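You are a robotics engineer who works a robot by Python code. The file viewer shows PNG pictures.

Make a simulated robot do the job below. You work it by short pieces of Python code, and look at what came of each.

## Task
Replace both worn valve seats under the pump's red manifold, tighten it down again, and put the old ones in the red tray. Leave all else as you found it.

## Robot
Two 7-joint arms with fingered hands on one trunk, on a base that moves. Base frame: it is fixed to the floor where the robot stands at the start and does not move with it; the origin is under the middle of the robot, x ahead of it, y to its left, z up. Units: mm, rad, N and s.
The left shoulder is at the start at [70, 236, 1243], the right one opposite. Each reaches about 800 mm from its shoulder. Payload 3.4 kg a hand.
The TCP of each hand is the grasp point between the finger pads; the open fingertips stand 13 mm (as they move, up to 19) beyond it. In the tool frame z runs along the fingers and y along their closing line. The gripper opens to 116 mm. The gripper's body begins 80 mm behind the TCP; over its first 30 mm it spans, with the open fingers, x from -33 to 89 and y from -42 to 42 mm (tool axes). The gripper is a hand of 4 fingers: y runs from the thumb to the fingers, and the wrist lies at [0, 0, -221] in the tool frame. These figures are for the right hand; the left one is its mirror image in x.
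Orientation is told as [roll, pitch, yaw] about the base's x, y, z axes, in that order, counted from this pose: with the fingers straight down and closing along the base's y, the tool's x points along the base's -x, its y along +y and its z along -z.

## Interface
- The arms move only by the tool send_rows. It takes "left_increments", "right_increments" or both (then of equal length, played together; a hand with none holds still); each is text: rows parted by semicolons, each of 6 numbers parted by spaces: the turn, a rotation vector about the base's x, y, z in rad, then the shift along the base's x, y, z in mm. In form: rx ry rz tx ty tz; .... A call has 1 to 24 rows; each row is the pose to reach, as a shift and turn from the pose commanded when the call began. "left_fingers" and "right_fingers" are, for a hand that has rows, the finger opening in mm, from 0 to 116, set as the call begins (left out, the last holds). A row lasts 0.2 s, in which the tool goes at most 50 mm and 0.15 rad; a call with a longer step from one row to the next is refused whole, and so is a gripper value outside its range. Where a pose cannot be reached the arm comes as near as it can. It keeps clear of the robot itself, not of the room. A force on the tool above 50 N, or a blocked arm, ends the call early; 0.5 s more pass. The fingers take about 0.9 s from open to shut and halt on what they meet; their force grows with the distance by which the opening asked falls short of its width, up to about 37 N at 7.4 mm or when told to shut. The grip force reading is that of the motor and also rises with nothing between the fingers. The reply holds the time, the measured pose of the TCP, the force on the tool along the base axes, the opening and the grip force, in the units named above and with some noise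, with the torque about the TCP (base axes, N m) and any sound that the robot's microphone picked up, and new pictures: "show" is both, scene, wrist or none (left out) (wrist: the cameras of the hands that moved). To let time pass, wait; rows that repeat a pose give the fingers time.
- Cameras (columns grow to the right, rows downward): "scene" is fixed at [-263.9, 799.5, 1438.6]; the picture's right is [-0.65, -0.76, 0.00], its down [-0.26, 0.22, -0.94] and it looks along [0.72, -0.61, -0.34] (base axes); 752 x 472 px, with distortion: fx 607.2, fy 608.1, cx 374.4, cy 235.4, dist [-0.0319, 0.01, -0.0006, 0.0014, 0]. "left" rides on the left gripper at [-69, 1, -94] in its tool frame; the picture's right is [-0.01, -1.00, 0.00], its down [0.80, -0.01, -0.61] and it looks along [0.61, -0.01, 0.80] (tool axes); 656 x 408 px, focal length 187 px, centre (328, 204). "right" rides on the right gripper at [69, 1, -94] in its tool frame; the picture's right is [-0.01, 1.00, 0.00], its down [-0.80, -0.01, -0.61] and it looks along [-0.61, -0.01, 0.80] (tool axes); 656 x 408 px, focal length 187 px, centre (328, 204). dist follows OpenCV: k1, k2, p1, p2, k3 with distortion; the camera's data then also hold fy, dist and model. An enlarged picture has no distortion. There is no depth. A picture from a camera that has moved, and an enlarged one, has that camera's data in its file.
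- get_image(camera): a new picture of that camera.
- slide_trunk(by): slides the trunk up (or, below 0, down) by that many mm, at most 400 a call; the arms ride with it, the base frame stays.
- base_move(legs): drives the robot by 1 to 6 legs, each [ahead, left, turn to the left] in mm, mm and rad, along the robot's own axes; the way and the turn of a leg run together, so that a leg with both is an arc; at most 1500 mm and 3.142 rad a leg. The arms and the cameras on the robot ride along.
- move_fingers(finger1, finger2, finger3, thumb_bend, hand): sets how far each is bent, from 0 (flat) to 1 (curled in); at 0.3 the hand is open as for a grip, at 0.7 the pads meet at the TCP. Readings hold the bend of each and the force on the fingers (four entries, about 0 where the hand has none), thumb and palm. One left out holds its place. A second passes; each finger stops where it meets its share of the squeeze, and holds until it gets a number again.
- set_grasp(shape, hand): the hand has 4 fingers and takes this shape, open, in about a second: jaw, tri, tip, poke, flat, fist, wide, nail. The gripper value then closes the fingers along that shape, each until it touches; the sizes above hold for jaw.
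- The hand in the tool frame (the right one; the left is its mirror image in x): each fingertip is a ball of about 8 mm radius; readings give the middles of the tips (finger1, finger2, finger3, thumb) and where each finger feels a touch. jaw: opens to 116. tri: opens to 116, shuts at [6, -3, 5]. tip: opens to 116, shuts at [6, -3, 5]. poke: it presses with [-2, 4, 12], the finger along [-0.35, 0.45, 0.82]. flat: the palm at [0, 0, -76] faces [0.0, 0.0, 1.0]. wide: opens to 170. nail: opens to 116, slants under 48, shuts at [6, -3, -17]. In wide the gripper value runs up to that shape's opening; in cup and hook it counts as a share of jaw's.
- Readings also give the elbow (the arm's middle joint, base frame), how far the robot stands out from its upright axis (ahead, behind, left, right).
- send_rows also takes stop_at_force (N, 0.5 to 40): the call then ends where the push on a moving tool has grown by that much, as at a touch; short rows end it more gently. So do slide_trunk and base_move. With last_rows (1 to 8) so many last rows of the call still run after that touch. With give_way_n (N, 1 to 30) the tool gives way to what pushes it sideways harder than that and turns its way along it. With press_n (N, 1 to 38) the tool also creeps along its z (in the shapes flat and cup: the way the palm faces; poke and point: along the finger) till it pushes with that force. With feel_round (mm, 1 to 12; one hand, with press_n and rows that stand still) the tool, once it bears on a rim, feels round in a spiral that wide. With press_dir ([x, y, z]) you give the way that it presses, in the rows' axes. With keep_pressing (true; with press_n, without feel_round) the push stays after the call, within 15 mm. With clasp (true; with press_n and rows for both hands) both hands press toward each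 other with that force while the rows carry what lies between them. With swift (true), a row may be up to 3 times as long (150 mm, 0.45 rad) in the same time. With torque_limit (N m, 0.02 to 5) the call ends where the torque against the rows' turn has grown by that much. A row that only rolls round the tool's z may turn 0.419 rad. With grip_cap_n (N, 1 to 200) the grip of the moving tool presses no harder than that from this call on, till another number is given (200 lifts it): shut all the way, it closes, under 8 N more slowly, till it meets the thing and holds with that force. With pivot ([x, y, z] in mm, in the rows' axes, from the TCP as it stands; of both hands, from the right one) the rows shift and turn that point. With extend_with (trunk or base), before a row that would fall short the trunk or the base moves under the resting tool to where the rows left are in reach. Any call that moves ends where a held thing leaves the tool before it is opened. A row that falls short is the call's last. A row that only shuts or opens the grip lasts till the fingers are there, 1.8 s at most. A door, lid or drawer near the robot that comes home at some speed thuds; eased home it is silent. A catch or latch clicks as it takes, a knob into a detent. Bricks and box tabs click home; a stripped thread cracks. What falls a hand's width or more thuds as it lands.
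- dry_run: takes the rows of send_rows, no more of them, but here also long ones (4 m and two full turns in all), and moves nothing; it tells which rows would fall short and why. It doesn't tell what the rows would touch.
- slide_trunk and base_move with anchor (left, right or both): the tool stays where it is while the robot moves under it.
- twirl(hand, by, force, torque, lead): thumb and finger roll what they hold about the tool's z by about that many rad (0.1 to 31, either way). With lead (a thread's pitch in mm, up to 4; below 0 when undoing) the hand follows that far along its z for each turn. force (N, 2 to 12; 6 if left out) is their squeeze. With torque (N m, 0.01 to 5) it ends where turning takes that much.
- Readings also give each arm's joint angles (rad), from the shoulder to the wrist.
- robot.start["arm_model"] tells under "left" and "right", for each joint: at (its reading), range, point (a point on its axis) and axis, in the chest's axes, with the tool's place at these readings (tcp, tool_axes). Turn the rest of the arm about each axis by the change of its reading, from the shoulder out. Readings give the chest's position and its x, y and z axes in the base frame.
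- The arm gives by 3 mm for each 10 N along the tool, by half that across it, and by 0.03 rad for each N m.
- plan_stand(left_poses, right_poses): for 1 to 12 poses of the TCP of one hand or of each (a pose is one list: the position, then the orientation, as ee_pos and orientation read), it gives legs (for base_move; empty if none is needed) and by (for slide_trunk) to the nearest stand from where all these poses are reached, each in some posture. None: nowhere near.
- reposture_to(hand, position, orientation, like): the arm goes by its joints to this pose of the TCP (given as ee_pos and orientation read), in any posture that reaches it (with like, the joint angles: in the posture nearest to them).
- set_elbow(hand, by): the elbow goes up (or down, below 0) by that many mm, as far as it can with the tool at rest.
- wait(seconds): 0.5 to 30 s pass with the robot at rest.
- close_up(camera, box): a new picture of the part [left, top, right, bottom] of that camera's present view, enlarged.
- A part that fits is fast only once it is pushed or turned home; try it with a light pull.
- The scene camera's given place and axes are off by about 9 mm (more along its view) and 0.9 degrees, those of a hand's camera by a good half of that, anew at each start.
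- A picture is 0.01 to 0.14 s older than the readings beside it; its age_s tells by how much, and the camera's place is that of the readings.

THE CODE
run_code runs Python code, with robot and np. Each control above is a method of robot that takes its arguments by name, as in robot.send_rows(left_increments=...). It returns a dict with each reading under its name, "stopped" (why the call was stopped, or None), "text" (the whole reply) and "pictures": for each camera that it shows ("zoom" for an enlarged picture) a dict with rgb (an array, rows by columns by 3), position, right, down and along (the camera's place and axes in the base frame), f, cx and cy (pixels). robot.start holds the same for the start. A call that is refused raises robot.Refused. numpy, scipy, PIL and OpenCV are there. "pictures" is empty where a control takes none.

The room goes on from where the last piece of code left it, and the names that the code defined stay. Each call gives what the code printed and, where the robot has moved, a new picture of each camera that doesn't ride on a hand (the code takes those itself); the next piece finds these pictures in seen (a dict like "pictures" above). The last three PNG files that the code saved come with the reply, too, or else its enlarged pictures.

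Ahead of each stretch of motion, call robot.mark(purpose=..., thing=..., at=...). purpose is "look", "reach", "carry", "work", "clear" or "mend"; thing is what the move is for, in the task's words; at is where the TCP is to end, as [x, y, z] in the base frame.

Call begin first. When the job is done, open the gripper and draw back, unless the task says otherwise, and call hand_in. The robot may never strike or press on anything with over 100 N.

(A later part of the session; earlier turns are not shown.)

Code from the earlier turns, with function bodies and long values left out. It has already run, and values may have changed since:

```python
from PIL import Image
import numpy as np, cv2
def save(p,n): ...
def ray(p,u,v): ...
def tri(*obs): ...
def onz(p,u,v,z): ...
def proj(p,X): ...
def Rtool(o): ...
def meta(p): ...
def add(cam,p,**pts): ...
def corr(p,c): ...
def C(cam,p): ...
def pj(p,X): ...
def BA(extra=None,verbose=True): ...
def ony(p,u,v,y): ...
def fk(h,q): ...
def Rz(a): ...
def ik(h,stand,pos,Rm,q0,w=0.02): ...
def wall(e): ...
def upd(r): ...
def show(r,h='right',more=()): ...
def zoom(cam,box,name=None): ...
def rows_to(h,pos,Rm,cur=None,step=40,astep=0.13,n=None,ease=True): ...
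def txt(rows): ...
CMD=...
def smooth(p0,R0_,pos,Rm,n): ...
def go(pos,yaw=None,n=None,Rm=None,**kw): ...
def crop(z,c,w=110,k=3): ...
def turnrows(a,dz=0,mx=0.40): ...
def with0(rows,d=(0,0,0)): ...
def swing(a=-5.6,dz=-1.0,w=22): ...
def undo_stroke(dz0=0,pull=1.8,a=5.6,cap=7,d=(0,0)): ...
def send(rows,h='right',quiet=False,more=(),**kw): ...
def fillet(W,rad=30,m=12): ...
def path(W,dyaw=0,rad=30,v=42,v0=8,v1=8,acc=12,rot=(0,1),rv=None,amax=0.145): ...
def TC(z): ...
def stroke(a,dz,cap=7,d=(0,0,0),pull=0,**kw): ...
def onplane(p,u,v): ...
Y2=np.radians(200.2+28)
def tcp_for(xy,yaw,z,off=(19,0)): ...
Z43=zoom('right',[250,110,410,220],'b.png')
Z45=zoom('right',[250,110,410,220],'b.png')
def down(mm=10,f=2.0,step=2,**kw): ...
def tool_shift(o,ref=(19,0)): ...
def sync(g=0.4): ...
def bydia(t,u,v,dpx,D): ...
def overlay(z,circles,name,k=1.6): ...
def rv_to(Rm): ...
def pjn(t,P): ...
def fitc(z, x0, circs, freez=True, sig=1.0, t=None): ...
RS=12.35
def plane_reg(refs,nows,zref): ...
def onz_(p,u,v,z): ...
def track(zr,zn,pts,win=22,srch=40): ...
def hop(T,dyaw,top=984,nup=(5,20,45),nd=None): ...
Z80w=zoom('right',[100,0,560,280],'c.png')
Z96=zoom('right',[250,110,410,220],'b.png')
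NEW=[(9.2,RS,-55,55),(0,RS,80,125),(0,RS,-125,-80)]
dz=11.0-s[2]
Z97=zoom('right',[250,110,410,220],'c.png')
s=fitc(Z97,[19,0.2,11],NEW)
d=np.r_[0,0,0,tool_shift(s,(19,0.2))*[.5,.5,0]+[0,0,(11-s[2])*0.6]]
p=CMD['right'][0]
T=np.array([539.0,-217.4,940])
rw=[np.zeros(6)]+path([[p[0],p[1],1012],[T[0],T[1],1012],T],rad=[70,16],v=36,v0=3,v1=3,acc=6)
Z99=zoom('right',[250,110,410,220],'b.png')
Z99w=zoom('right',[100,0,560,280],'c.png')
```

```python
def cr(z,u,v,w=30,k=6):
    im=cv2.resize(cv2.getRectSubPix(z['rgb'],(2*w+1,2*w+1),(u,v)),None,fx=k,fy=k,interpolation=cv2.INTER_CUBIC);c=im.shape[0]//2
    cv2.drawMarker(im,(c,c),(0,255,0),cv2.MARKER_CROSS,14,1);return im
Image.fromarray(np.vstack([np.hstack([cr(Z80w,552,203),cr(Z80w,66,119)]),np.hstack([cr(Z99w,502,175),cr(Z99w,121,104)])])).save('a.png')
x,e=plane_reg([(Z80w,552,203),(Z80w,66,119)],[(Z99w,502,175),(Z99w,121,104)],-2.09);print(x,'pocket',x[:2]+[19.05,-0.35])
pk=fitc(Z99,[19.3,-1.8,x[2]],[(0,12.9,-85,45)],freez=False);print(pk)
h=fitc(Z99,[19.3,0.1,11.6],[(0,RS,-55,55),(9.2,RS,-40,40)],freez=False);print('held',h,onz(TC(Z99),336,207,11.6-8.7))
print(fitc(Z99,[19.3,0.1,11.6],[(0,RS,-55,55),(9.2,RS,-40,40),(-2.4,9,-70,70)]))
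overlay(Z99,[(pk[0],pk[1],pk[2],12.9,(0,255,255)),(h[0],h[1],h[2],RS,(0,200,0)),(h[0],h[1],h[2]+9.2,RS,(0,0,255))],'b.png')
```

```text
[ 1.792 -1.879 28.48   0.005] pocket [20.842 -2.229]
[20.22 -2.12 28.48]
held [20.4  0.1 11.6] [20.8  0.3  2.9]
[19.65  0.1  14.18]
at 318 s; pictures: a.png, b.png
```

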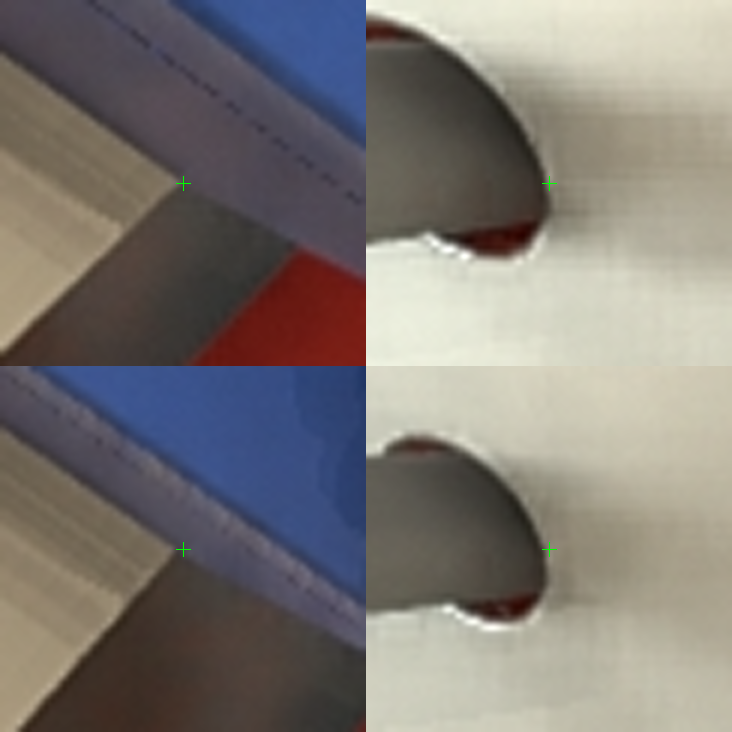

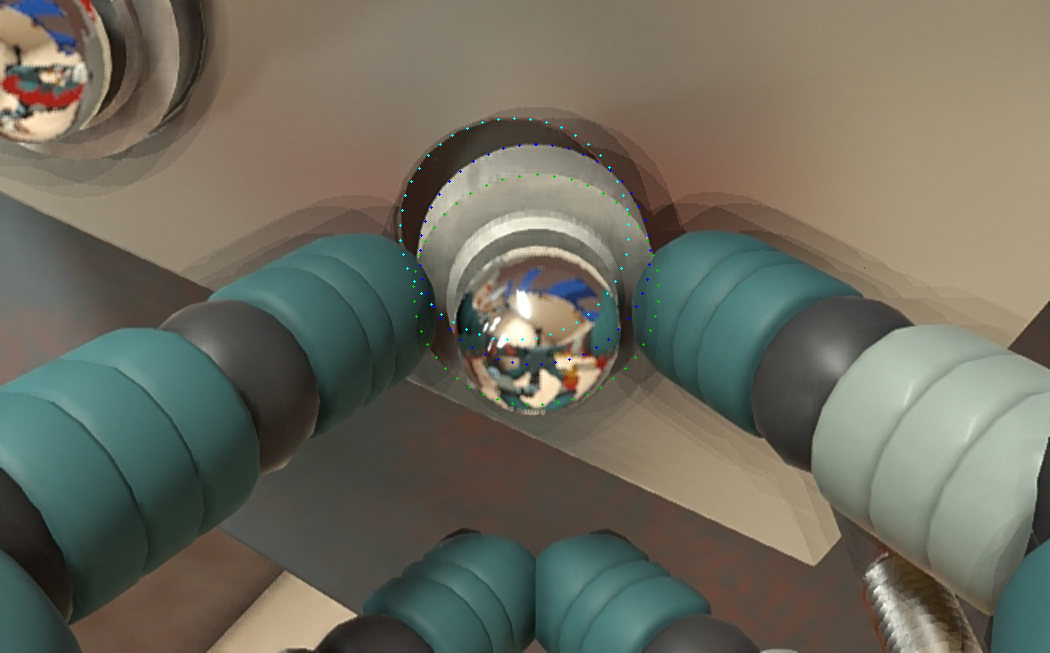

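```python
d=tool_shift((20.3,-2.15),(20.1,0.1))*[.62,.62,0]
r=send([np.r_[0,0,0,d[0]*a,d[1]*a,-z] for a,z in((.7,1.5),(1,3.5),(1,4.8),(1,4.8))],stop_at_force=2,more=('finger forces',))
Z100=zoom('right',[250,110,410,220]);Z100w=zoom('right',[100,0,560,280])
pw=track(Z99w,Z100w,[(502,175),(121,104)],srch=25)
x,e=plane_reg([(Z80w,552,203),(Z80w,66,119)],[(Z100w,*pw[0][:2]),(Z100w,*pw[1][:2])],-2.09);print(x,'pocket',x[:2]+[19.05,-0.35])
pk=fitc(Z100,[x[0]+18.6,x[1]-.3,x[2]],[(0,12.9,-70,70)],freez=False);print(pk)
Z100z=zoom('right',[295,125,365,175]);overlay(Z100z,[(pk[0],pk[1],pk[2],12.9,(0,255,255)),(20.1,0.1,12.5,RS,(0,200,0)),(20.1,0.1,21.7,RS,(0,0,255))],'b.png')
```

```text
clock=319.5; stopped=None; ee_pos=[539.2, -220.0, 933.6]; orientation=[-0.001, -0.003, -2.301]; contact_force=[-0.4, -0.5, -0.7]; wrist_torque=[-0.01, 0.04, 0.01]; grip_width=11.6; gripper_force=3.7; finger forces=[3.6, 0.0, 0.0, 0.1, 3.6, 0.0]
[ 1.697 -0.926 23.309  0.004] pocket [20.747 -1.276]
[19.84 -1.44 23.31]
at 319 s; pictures: scene, b.png
```

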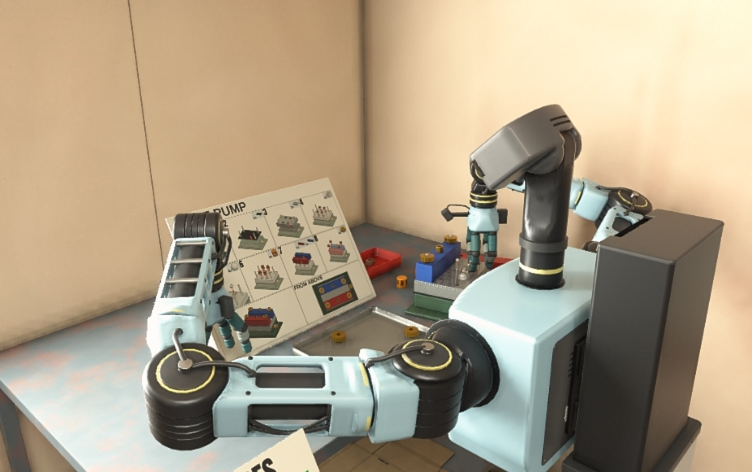

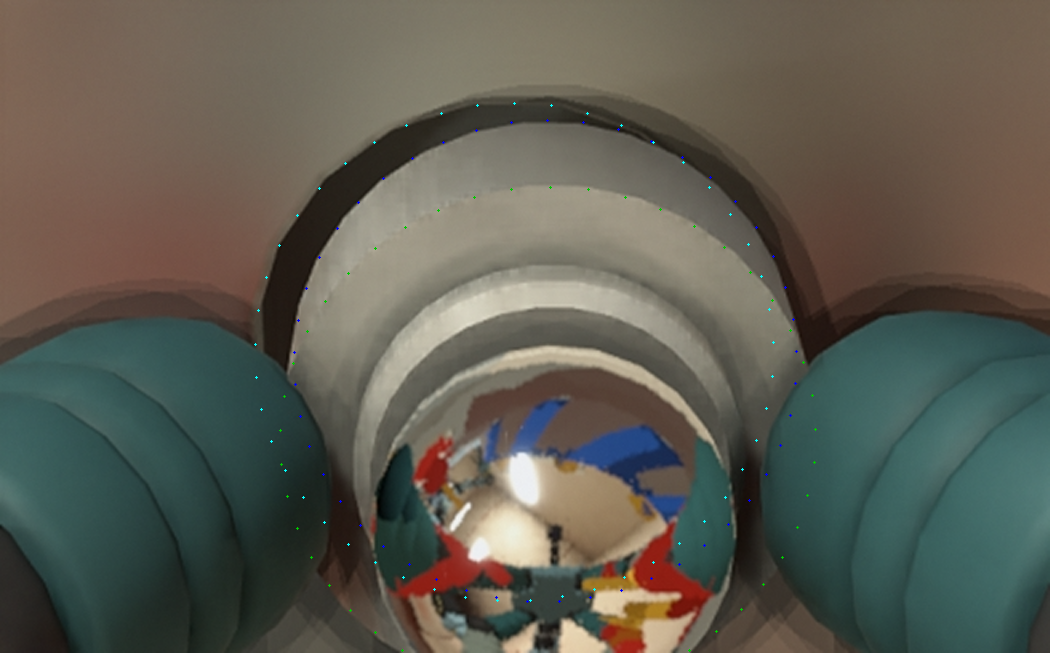

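```python
robot.mark(purpose='work',thing='second new valve seat, into its pocket',at=list((CMD['right'][0]-[0,0,5]).round(1)))
d=tool_shift((20.15,-1.25),(20.1,0.1))*[.95,.95,0]
r=send([np.r_[0,0,0,d[0],d[1],-z] for z in(0,0.3,1.3,2.5,3.7,4.8,5.8)],stop_at_force=2.5,more=('finger forces','touch'))
Z101w=zoom('right',[100,0,560,280]);pw=track(Z100w,Z101w,[p_[:2] for p_ in pw],srch=25)
x,e=plane_reg([(Z80w,552,203),(Z80w,66,119)],[(Z101w,*pw[0][:2]),(Z101w,*pw[1][:2])],-2.09);print(x,'pocket',x[:2]+[18.5,-0.35])
Z101z=zoom('right',[295,125,365,175],'b.png');Z101s=zoom('scene',[440,240,495,290],'a.png')
```

```text
clock=321.7; stopped=stopped in row 7 (right hand): the force on the tool changed by as much as was asked; the commanded pose now lies on the row's line, as far along as the tool got; ee_pos=[536.8, -216.7, 931.6]; orientation=[-0.003, -0.001, -2.301]; contact_force=[0.8, -0.6, 1.3]; wrist_torque=[0.0, -0.02, -0.01]; grip_width=11.3; gripper_force=4.5; finger forces=[3.9, 0.0, 0.0, 0.0, 4.1, 0.0]; touch=[[18.9, 13.3, 8.2], None, None, [18.1, -11.5, 5.1]]
   >> ["stopped in row 7 (right hand): the force on the tool changed by as much as was asked; the commanded pose now lies on the row's line, as far along as the tool got"]
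[ 0.442  1.559 20.379  0.003] pocket [18.942  1.209]
at 322 s; pictures: scene, b.png, a.png
```

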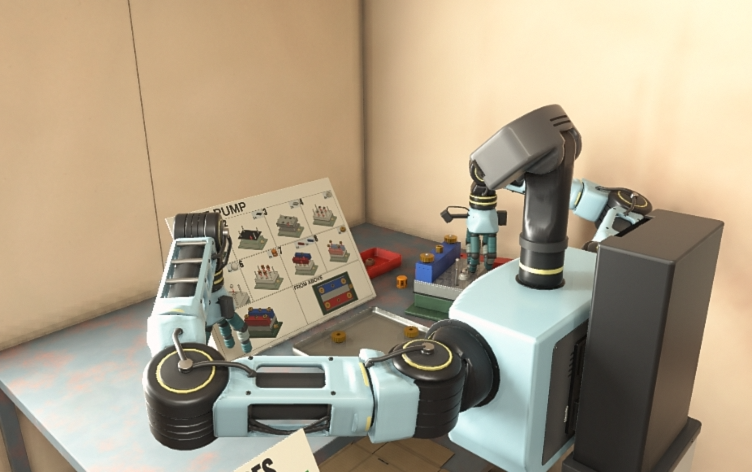

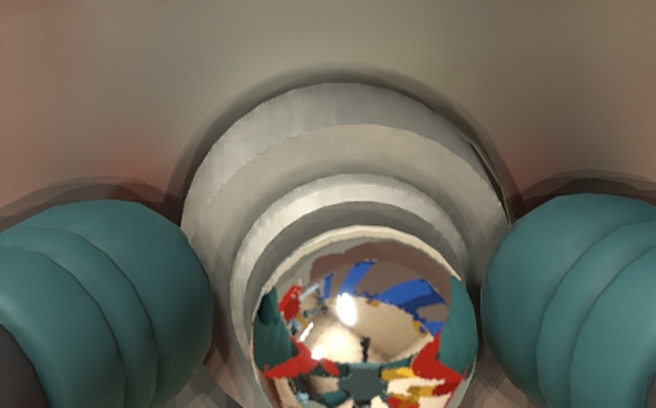

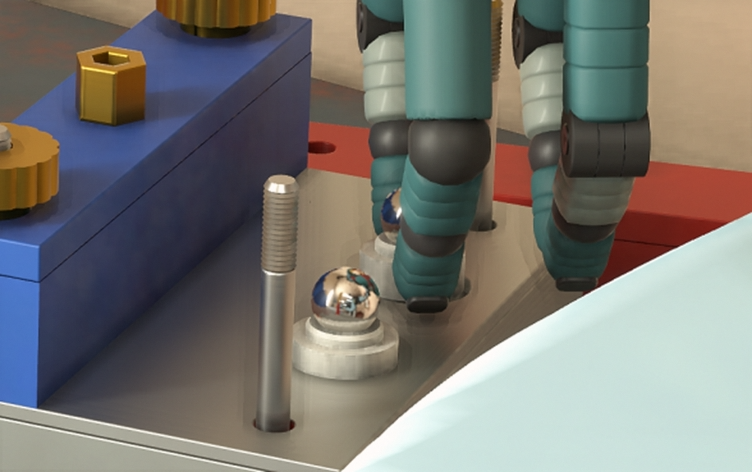

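```python
d=tool_shift((18.9,1.2),(20.1,0.1))*[1,1,0]
r=send([np.r_[0,0,0,d[0]*a,d[1]*a,z] for a,z in((.35,0.3),(.7,0.3),(1,0.2),(1,-0.4),(1,-0.4))],more=('finger forces','touch'))
Z102w=zoom('right',[100,0,560,280]);pw=track(Z101w,Z102w,[p_[:2] for p_ in pw],srch=25)
x,e=plane_reg([(Z80w,552,203),(Z80w,66,119)],[(Z102w,*pw[0][:2]),(Z102w,*pw[1][:2])],-2.09);print(x,'pocket',x[:2]+[18.5,-0.35])
Z102z=zoom('right',[295,125,365,185],'b.png');Z102s=zoom('scene',[455,255,490,285],'a.png')
```

```text
clock=322.9; stopped=None; ee_pos=[536.0, -217.8, 931.4]; orientation=[-0.001, -0.001, -2.301]; contact_force=[1.1, -1.2, 1.4]; wrist_torque=[0.01, -0.07, 0.01]; grip_width=11.2; gripper_force=3.6; finger forces=[4.0, 0.1, 0.0, 0.0, 3.3, 0.0]; touch=[[18.8, 12.7, 8.6], None, None, [18.9, -10.9, 6.1]]
[ 2.215  1.536 19.939  0.003] pocket [20.715  1.186]
at 323 s; pictures: scene, b.png, a.png
```

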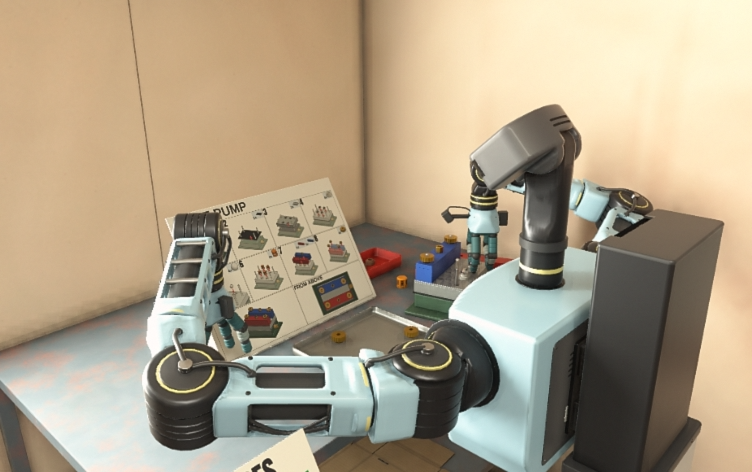

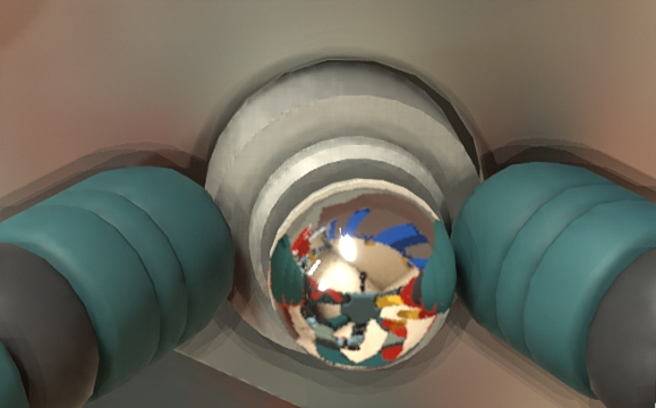

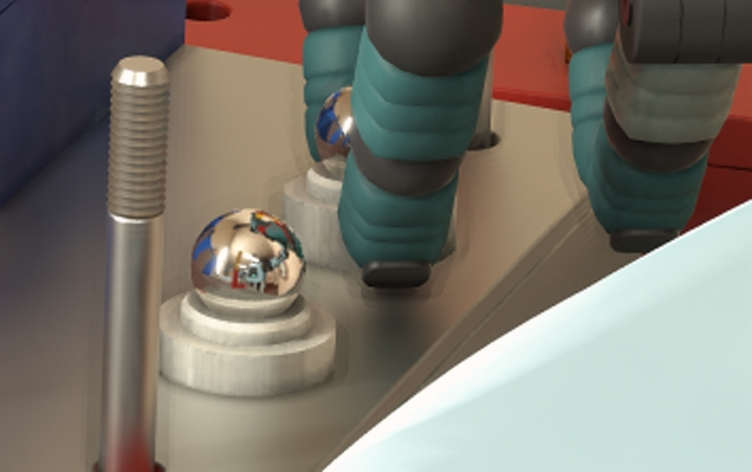

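```python
d=tool_shift((0.2,1.4),(0,0))*[1,1,0]
r=send([np.r_[0,0,0,d[0]*a,d[1]*a,z] for a,z in((.5,0.2),(1,0.2),(1,-0.2),(1,-0.2))],more=('finger forces','touch'))
Z103w=zoom('right',[100,0,560,280]);pw=track(Z102w,Z103w,[p_[:2] for p_ in pw],srch=25)
x,e=plane_reg([(Z80w,552,203),(Z80w,66,119)],[(Z103w,*pw[0][:2]),(Z103w,*pw[1][:2])],-2.09);print(x,'pocket',x[:2]+[18.5,-0.35])
Z103z=zoom('right',[295,125,365,185],'b.png');Z103s=zoom('scene',[455,255,490,285],'a.png')
```

```text
clock=323.9; stopped=None; ee_pos=[538.4, -218.6, 931.0]; orientation=[-0.001, -0.001, -2.301]; contact_force=[-0.5, -0.6, 1.2]; wrist_torque=[0.01, -0.05, 0.01]; grip_width=11.0; gripper_force=3.1; finger forces=[2.9, 0.0, 0.0, 0.0, 4.4, 0.0]; touch=[[18.5, 12.6, 9.6], None, None, [18.9, -10.8, 6.6]]
[ 1.208 -0.203 20.511  0.004] pocket [19.708 -0.553]
at 324 s; pictures: scene, b.png, a.png
```

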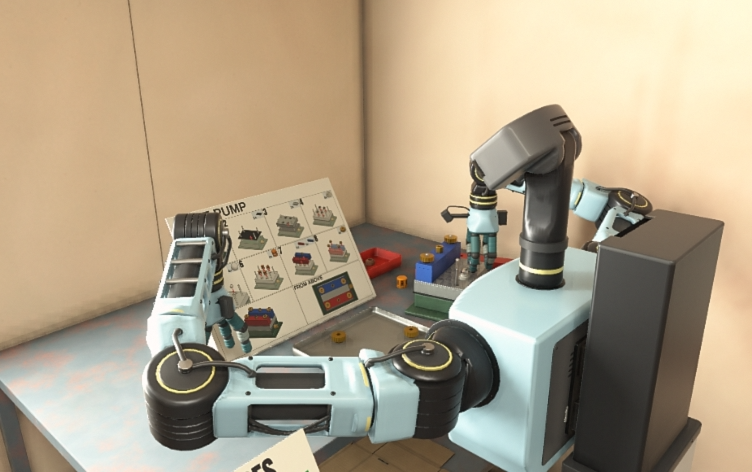

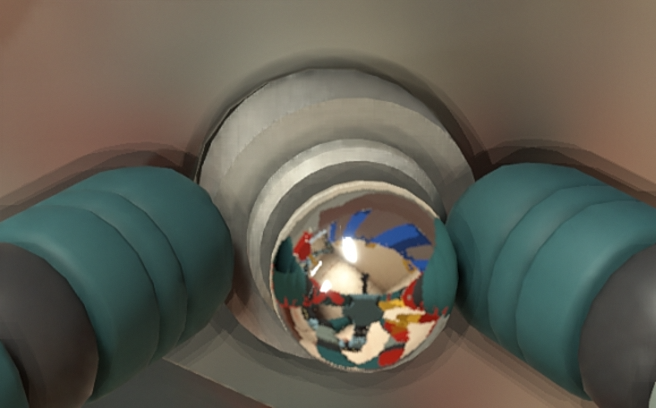

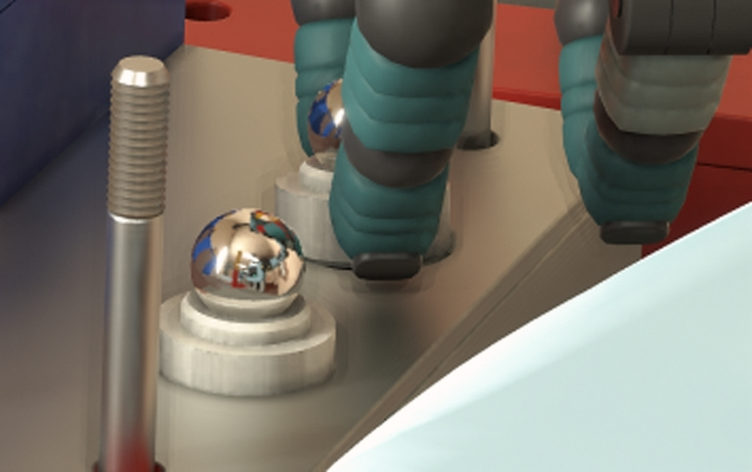

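```python
d=tool_shift((-1.2,0.1),(0,0))*[1,1,0]
r=send([np.r_[0,0,0,d[0]*a,d[1]*a,z] for a,z in((.5,0),(1,0),(1,-0.5),(1,-0.5))],more=('finger forces','touch'))
Z104w=zoom('right',[100,0,560,280]);pw=track(Z103w,Z104w,[p_[:2] for p_ in pw],srch=25)
x,e=plane_reg([(Z80w,552,203),(Z80w,66,119)],[(Z104w,*pw[0][:2]),(Z104w,*pw[1][:2])],-2.09);print(x,'pocket',x[:2]+[18.5,-0.35])
Z104z=zoom('right',[295,125,365,185],'b.png');Z104s=zoom('scene',[455,255,490,285],'a.png')
```

```text
clock=324.8; stopped=None; ee_pos=[538.0, -219.5, 931.2]; orientation=[-0.001, -0.001, -2.3]; contact_force=[-0.9, 1.3, 3.1]; wrist_torque=[0.01, -0.08, 0.0]; grip_width=11.4; gripper_force=4.4; finger forces=[4.0, 0.0, 0.0, 0.0, 4.9, 0.0]; touch=[[18.7, 12.1, 9.3], None, None, [18.7, -11.2, 5.9]]
[ 2.396 -0.401 20.356  0.004] pocket [20.896 -0.751]
at 325 s; pictures: scene, b.png, a.png
```

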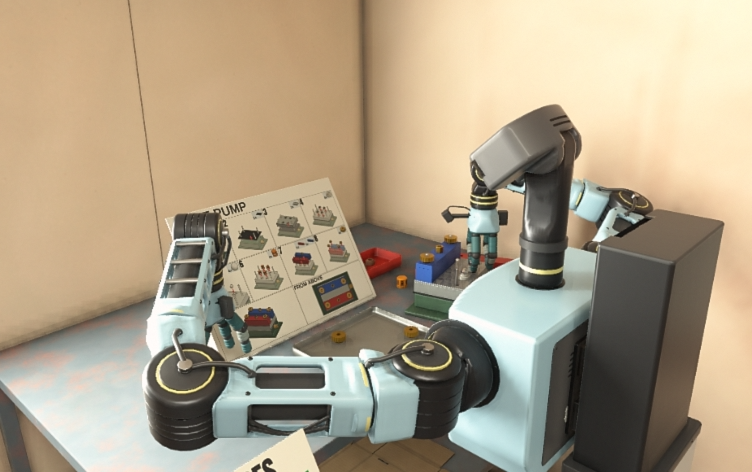

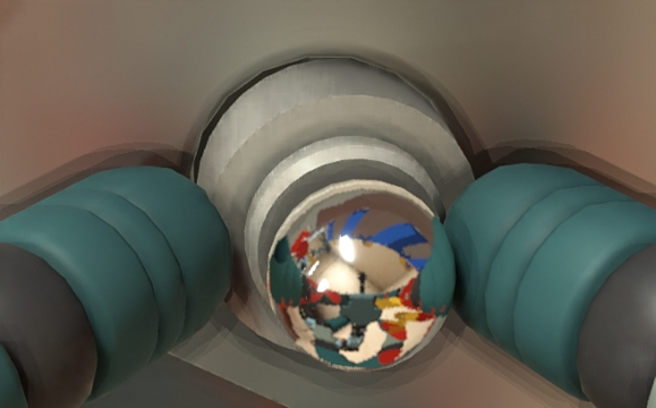

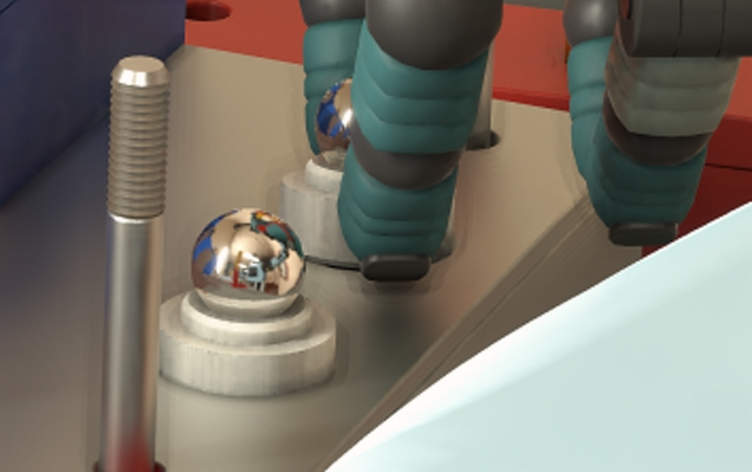

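```python
robot.mark(purpose='clear',thing='second new valve seat',at=list((CMD['right'][0]+[0,0,1]).round(1)))
r=send([np.r_[0,0,0,0,0,0.8]]*2,right_fingers=32,more=('finger forces',))
Z105w=zoom('right',[100,0,560,280]);pw=track(Z104w,Z105w,[p_[:2] for p_ in pw],srch=25)
x,e=plane_reg([(Z80w,552,203),(Z80w,66,119)],[(Z105w,*pw[0][:2]),(Z105w,*pw[1][:2])],-2.09);print(x,'pocket',x[:2]+[18.5,-0.35])
Z105z=zoom('right',[295,125,365,185],'b.png');Z105s=zoom('scene',[455,255,490,285],'a.png')
Z105=zoom('right',[250,110,410,220]);s=fitc(Z105,[x[0]+18.5,x[1]-.35,x[2]-6],[(0,RS,-120,120)]);print(s,'stands',x[2]-s[2])
```

```text
clock=326.4; stopped=None; ee_pos=[537.6, -220.4, 930.0]; orientation=[-0.002, -0.002, -2.3]; contact_force=[0.2, 0.3, -0.1]; wrist_torque=[-0.01, 0.02, 0.0]; grip_width=34.9; gripper_force=4.1; finger forces=[0.0, 0.0, 0.0, 0.0, 0.1, 0.0]
[ 3.921 -0.993 19.115  0.002] pocket [22.421 -1.343]
[21.81 -1.79 12.72] stands 6.394999999999998
at 326 s; pictures: scene, b.png, a.png
```

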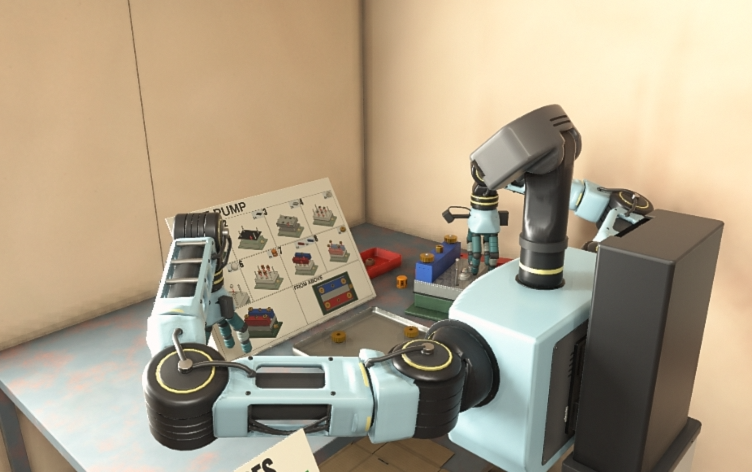

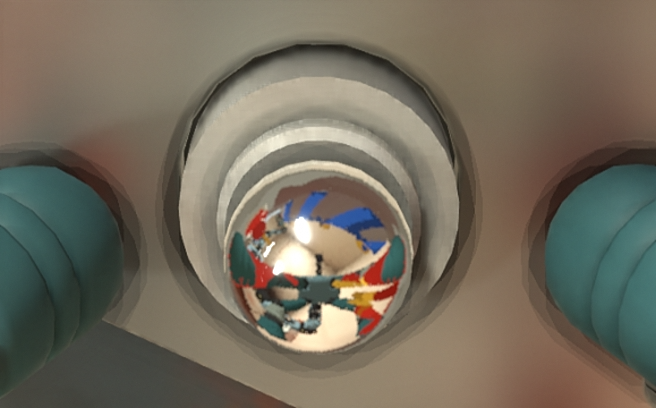

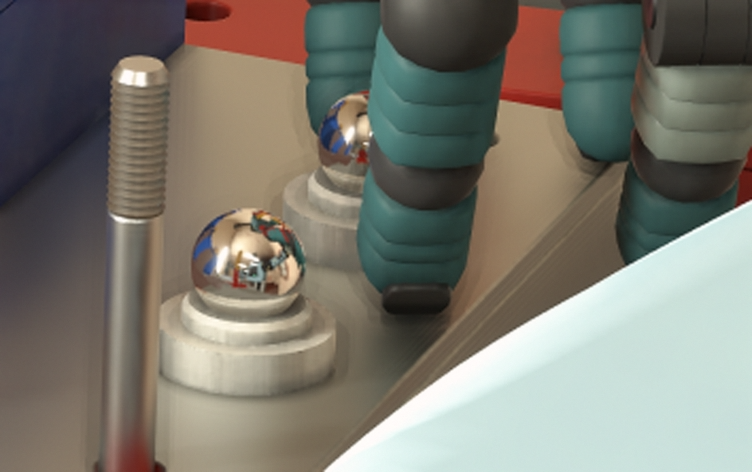

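```python
CMD['right']=(np.array([537.6,-220.0,930.8]),CMD['right'][1]);p=CMD['right'][0];T=np.array([713.6,-228.3,862])
robot.mark(purpose='reach',thing='second cage',at=[713.6,-228.3,861])
rw=path([[p[0],p[1],1008],[T[0],T[1],1008],T],rad=[16,35],v0=6,v1=3,acc=9);print(len(rw))
r=send(rw,right_fingers=36,more=('finger forces',));sync();print(CMD['right'][0])
Z106=zoom('right',[250,110,410,220],'b.png');Z106s=zoom('scene',[440,240,495,290],'a.png')
CG=[(0,10.4,0,360),(2,12.4,-150,150)]
print('ref on seat',fitc(Z43,[18.5,-0.6,4.2],CG),'held',fitc(Z45,[18.3,-0.9,3.5],[(0,10.4,0,360),(2,12.4,-60,60)]))
s=fitc(Z106,[19,0,4.5],CG);print(s)
overlay(Z106,[(s[0],s[1],s[2],10.4,(0,200,0)),(s[0],s[1],s[2]+2,12.4,(0,0,255)),(s[0],s[1],s[2]+24,12.4,(0,255,255))],'c.png')
```

```text
14
clock=329.7; stopped=None; ee_pos=[715.2, -228.2, 868.3]; orientation=[0.014, 0.009, -2.301]; contact_force=[4.0, -0.2, 16.4]; wrist_torque=[-0.07, -0.47, 0.04]; grip_width=36.8; gripper_force=0.0; finger forces=[13.7, 0.0, 0.0, 0.0, 0.0, 0.0]
[ 714.24 -228.26  864.52]
ref on seat [18.26 -0.7   3.23] held [18.31 -1.28  1.28]
[13.76  8.54 -4.17]
at 330 s; pictures: scene, b.png, a.png, c.png
```

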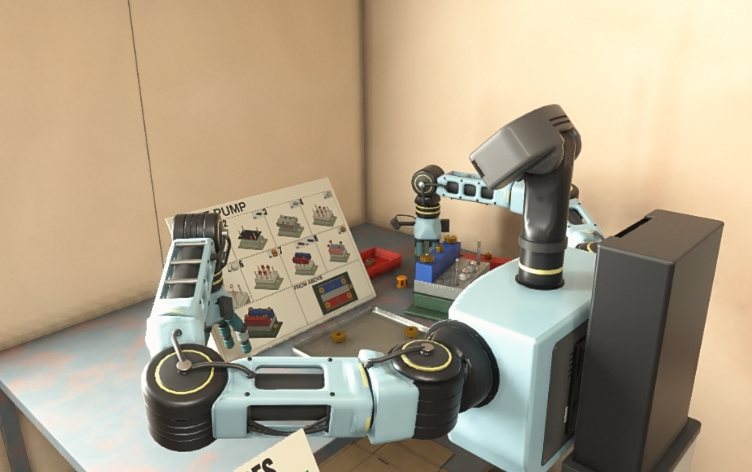

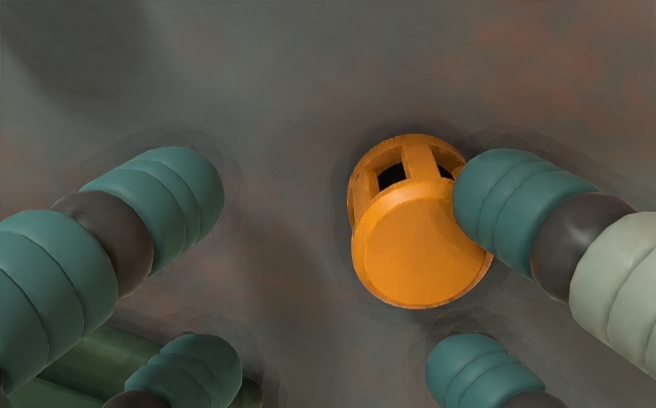

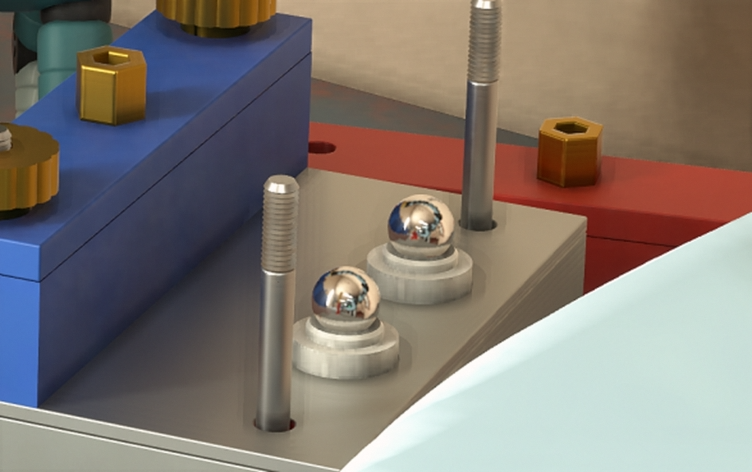

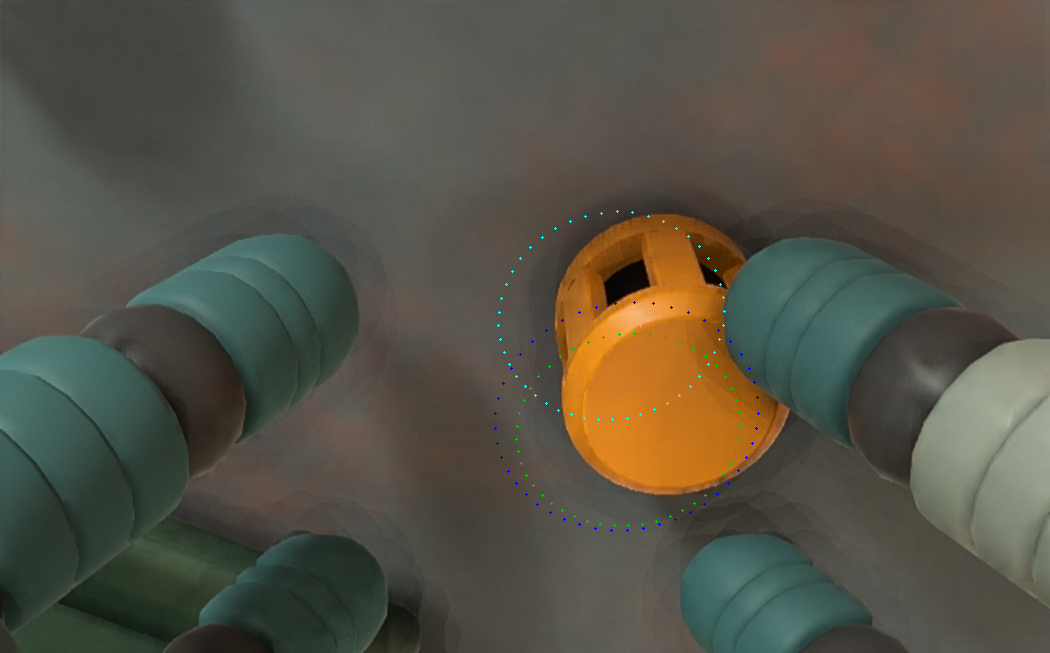

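```python
robot.mark(purpose='mend',thing='second cage, found out of place',at=[714,-228,880])
CMD['right']=(np.array([713.8,-228.3,862.3]),CMD['right'][1])
r=send([np.r_[0,0,0,0,0,z] for z in(4,10,16,19)],more=('finger forces',));sync();print(CMD['right'][0])
Z107=zoom('right',[250,100,430,230],'b.png');Z107w=zoom('right',[0,0,656,408],'a.png')
```

```text
clock=330.9; stopped=None; ee_pos=[713.2, -227.6, 879.4]; orientation=[0.002, 0.0, -2.301]; contact_force=[-0.8, -0.5, 0.2]; wrist_torque=[0.02, 0.0, 0.01]; grip_width=36.1; gripper_force=0.1; finger forces=[0.0, 0.0, 0.0, 0.0, 0.0, 0.0]
[ 713.56 -228.02  880.54]
at 331 s; pictures: scene, b.png, a.png
```

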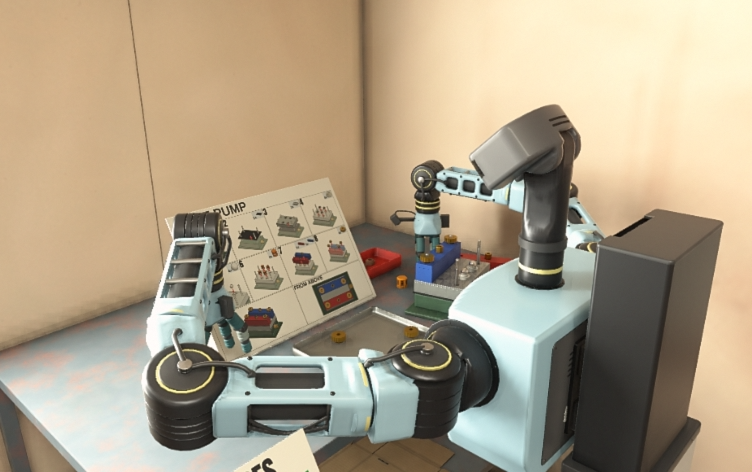

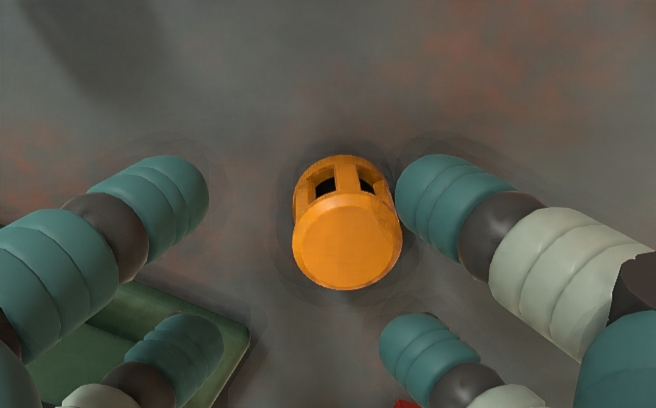

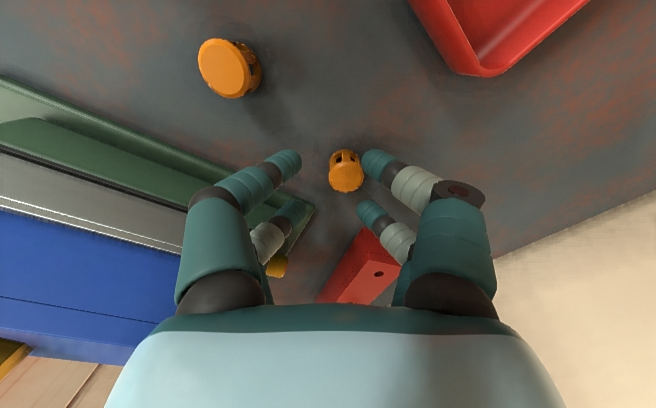

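```python
s=fitc(Z107,[*onz(TC(Z107),347,246,22.5)],CG);print(s)
Cg=CMD['right'][0]+CMD['right'][1]@np.array([s[0],s[1],0]);print(Cg)
YC=3.49;T=tcp_for(Cg[:2],YC,879)
robot.mark(purpose='reach',thing='second cage',at=[round(T[0],1),round(T[1],1),861])
r=go(T,yaw=YC,n=5,more=('finger forces',));sync();print(CMD['right'][0])
Z108=zoom('right',[250,100,410,220],'b.png');Z108w=zoom('right',[130,60,530,330],'a.png')
s=fitc(Z108,[19,0,21.5],CG);print(s)
```

```text
[ 1.75 10.49 20.86]
[ 722.54268522 -233.71322954  880.50678006]
clock=332.3; stopped=None; ee_pos=[706.0, -241.7, 879.2]; orientation=[0.0, -0.002, -2.793]; contact_force=[-0.2, -0.1, 0.0]; wrist_torque=[-0.02, -0.05, -0.02]; grip_width=36.1; gripper_force=0.0; finger forces=[0.0, 0.1, 0.0, 0.0, 0.0, 0.0]
[ 705.21055005 -240.79991229  879.08      ]
[18.53 -0.33 20.64]
at 332 s; pictures: scene, b.png, a.png
```

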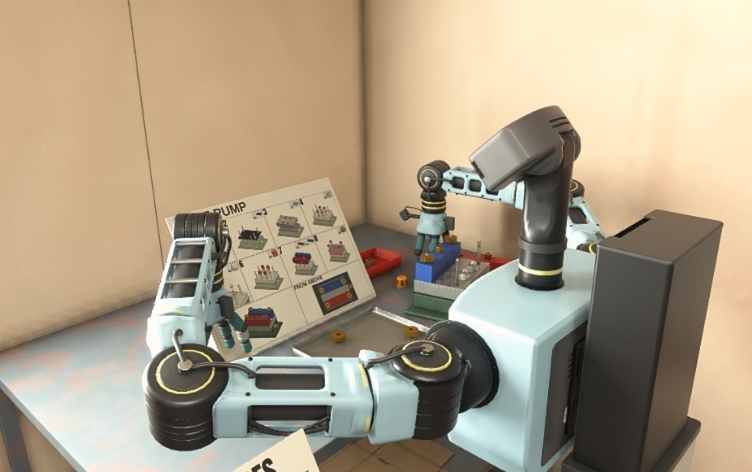

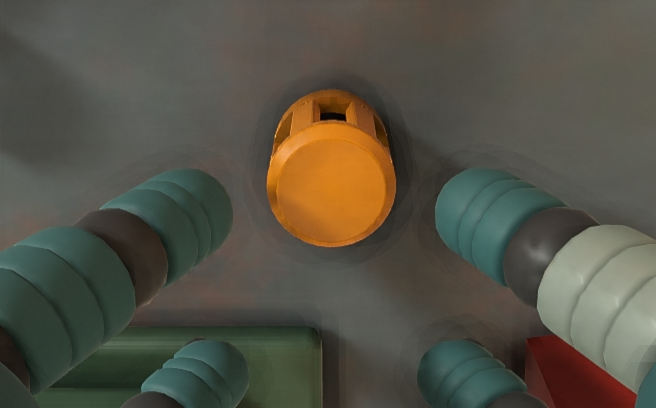

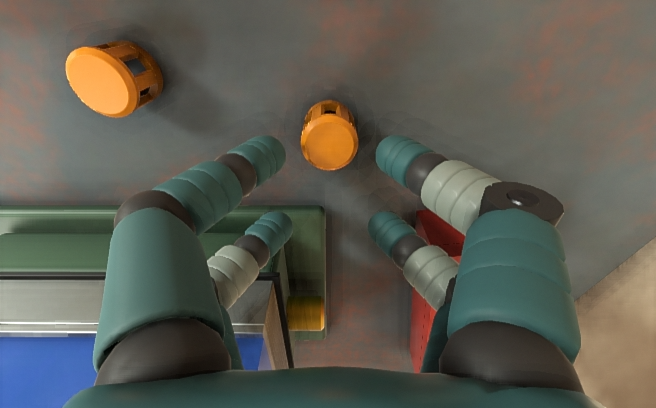

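```python
t=TC(Z108);print('base edge',onz(t,250,328,879-835),onz(t,250,336,879-845),'manifold corner',onz(t,527,340,879-834),onz(TC(Z108w),458,262,879-874))
r=send([np.r_[0,0,0,0,0,-z] for z in(4,9,14,17)],stop_at_force=2,more=('finger forces',))
Z109=zoom('right',[250,110,410,220],'c.png');s=fitc(Z109,[18.5,-0.3,3.6],CG);print(s)
assert r['stopped'] is None and abs(s[0]-18.8)<1.8 and abs(s[1])<2.5
r=send([np.zeros(6)]*6,right_fingers=0,grip_cap_n=4,more=('finger forces','fingertips','touch'))
Z110=zoom('right',[250,110,410,220],'b.png');HC=[(0,10.4,0,360),(2,12.4,-55,55),(2,12.4,130,230)];print(fitc(Z110,s,HC))
```

```text
base edge [-29.3 -21.2  44. ] [-24.6 -20.   34. ] manifold corner [-34.  53.  45.] [-35.8  63.9   5. ]
clock=333.5; stopped=None; ee_pos=[704.7, -241.4, 863.1]; orientation=[0.0, -0.002, -2.791]; contact_force=[-0.3, 0.0, 0.0]; wrist_torque=[0.01, 0.0, 0.01]; grip_width=36.1; gripper_force=0.2; finger forces=[0.0, 0.0, 0.0, 0.0, 0.0, 0.1]
[19.16 -1.25  4.68]
clock=335.7; stopped=None; ee_pos=[706.0, -241.7, 862.8]; orientation=[0.0, -0.002, -2.791]; contact_force=[-0.6, -0.5, -0.5]; wrist_torque=[0.03, 0.01, -0.02]; grip_width=16.3; gripper_force=1.3; finger forces=[0.2, 0.1, 0.1, 0.0, 0.2, 0.0]; fingertips=[[18.1, 18.3, 5.4], [-18.8, 9.0, 5.6], [-19.6, -5.2, 5.6], [19.2, -20.9, 4.1]]; touch=None
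[19.02 -0.36  3.89]
at 336 s; pictures: scene, c.png, b.png
```

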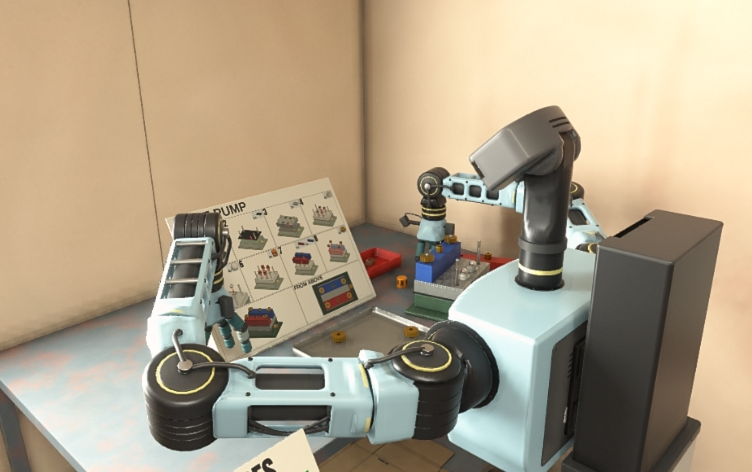

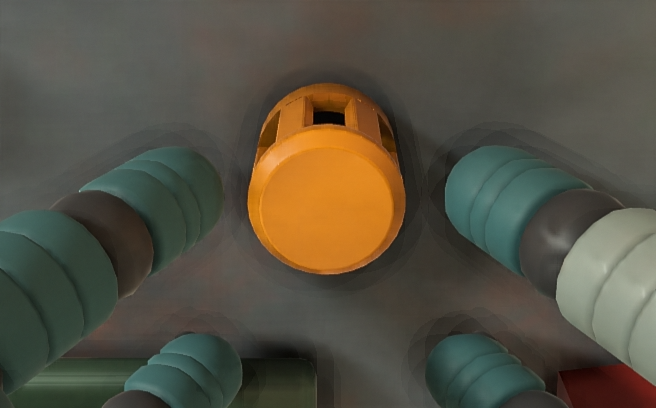

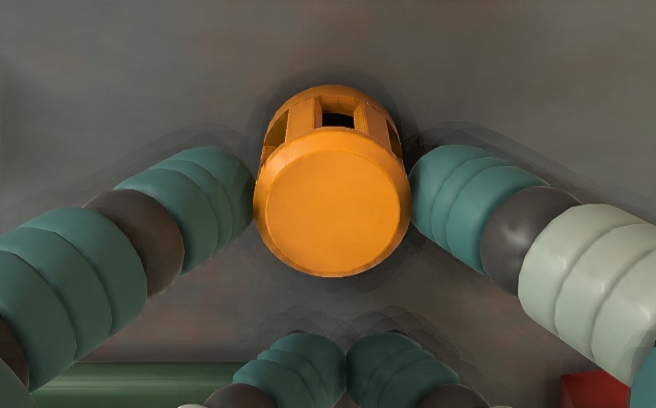

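```python
robot.mark(purpose='carry',thing='second cage, over the second ball',at=[539.3,-217.6,944])
r=send([np.r_[0,0,0,0,0,z] for z in(0,0,0,0,1.5,5)],more=('finger forces','touch'))
assert r['right_finger forces'][0]>2
sync();p=CMD['right'][0];T=np.array([539.3,-217.6,966])
rw=path([[p[0],p[1],1016],[T[0],T[1],1016],T],dyaw=Y2-YC,rad=[35,16],v=38,v0=8,v1=3,acc=8,rot=(0.25,0.7));print(len(rw))
r=send(rw,more=('finger forces','touch'));sync();print(CMD['right'][0])
Z111=zoom('right',[250,90,410,220],'b.png');Z111w=zoom('right',[100,0,560,280],'c.png')
Z111s=zoom('scene',[455,245,495,285],'a.png');h=fitc(Z111,[19,-0.3,3.8],HC);print('held',h)
```

```text
clock=337.3; stopped=None; ee_pos=[705.9, -242.1, 867.9]; orientation=[-0.002, -0.002, -2.791]; contact_force=[0.1, 0.0, 0.0]; wrist_torque=[0.01, -0.01, 0.03]; grip_width=14.6; gripper_force=3.8; finger forces=[3.0, 0.1, 0.0, 0.0, 3.0, 0.0]; touch=[[17.9, 10.2, 5.1], None, None, [19.3, -14.1, 4.4]]
14
clock=340.5; stopped=None; ee_pos=[541.4, -215.3, 967.2]; orientation=[-0.002, -0.001, -2.297]; contact_force=[-0.5, 0.2, -0.7]; wrist_torque=[0.0, 0.03, -0.02]; grip_width=14.6; gripper_force=4.3; finger forces=[3.0, 0.1, 0.0, 0.0, 3.0, 0.0]; touch=[[17.7, 11.2, 3.4], None, None, [18.5, -13.5, 4.1]]
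[ 540.14 -216.68  966.48]
held [18.98 -1.13  3.69]
at 341 s; pictures: scene, b.png, c.png, a.png
```

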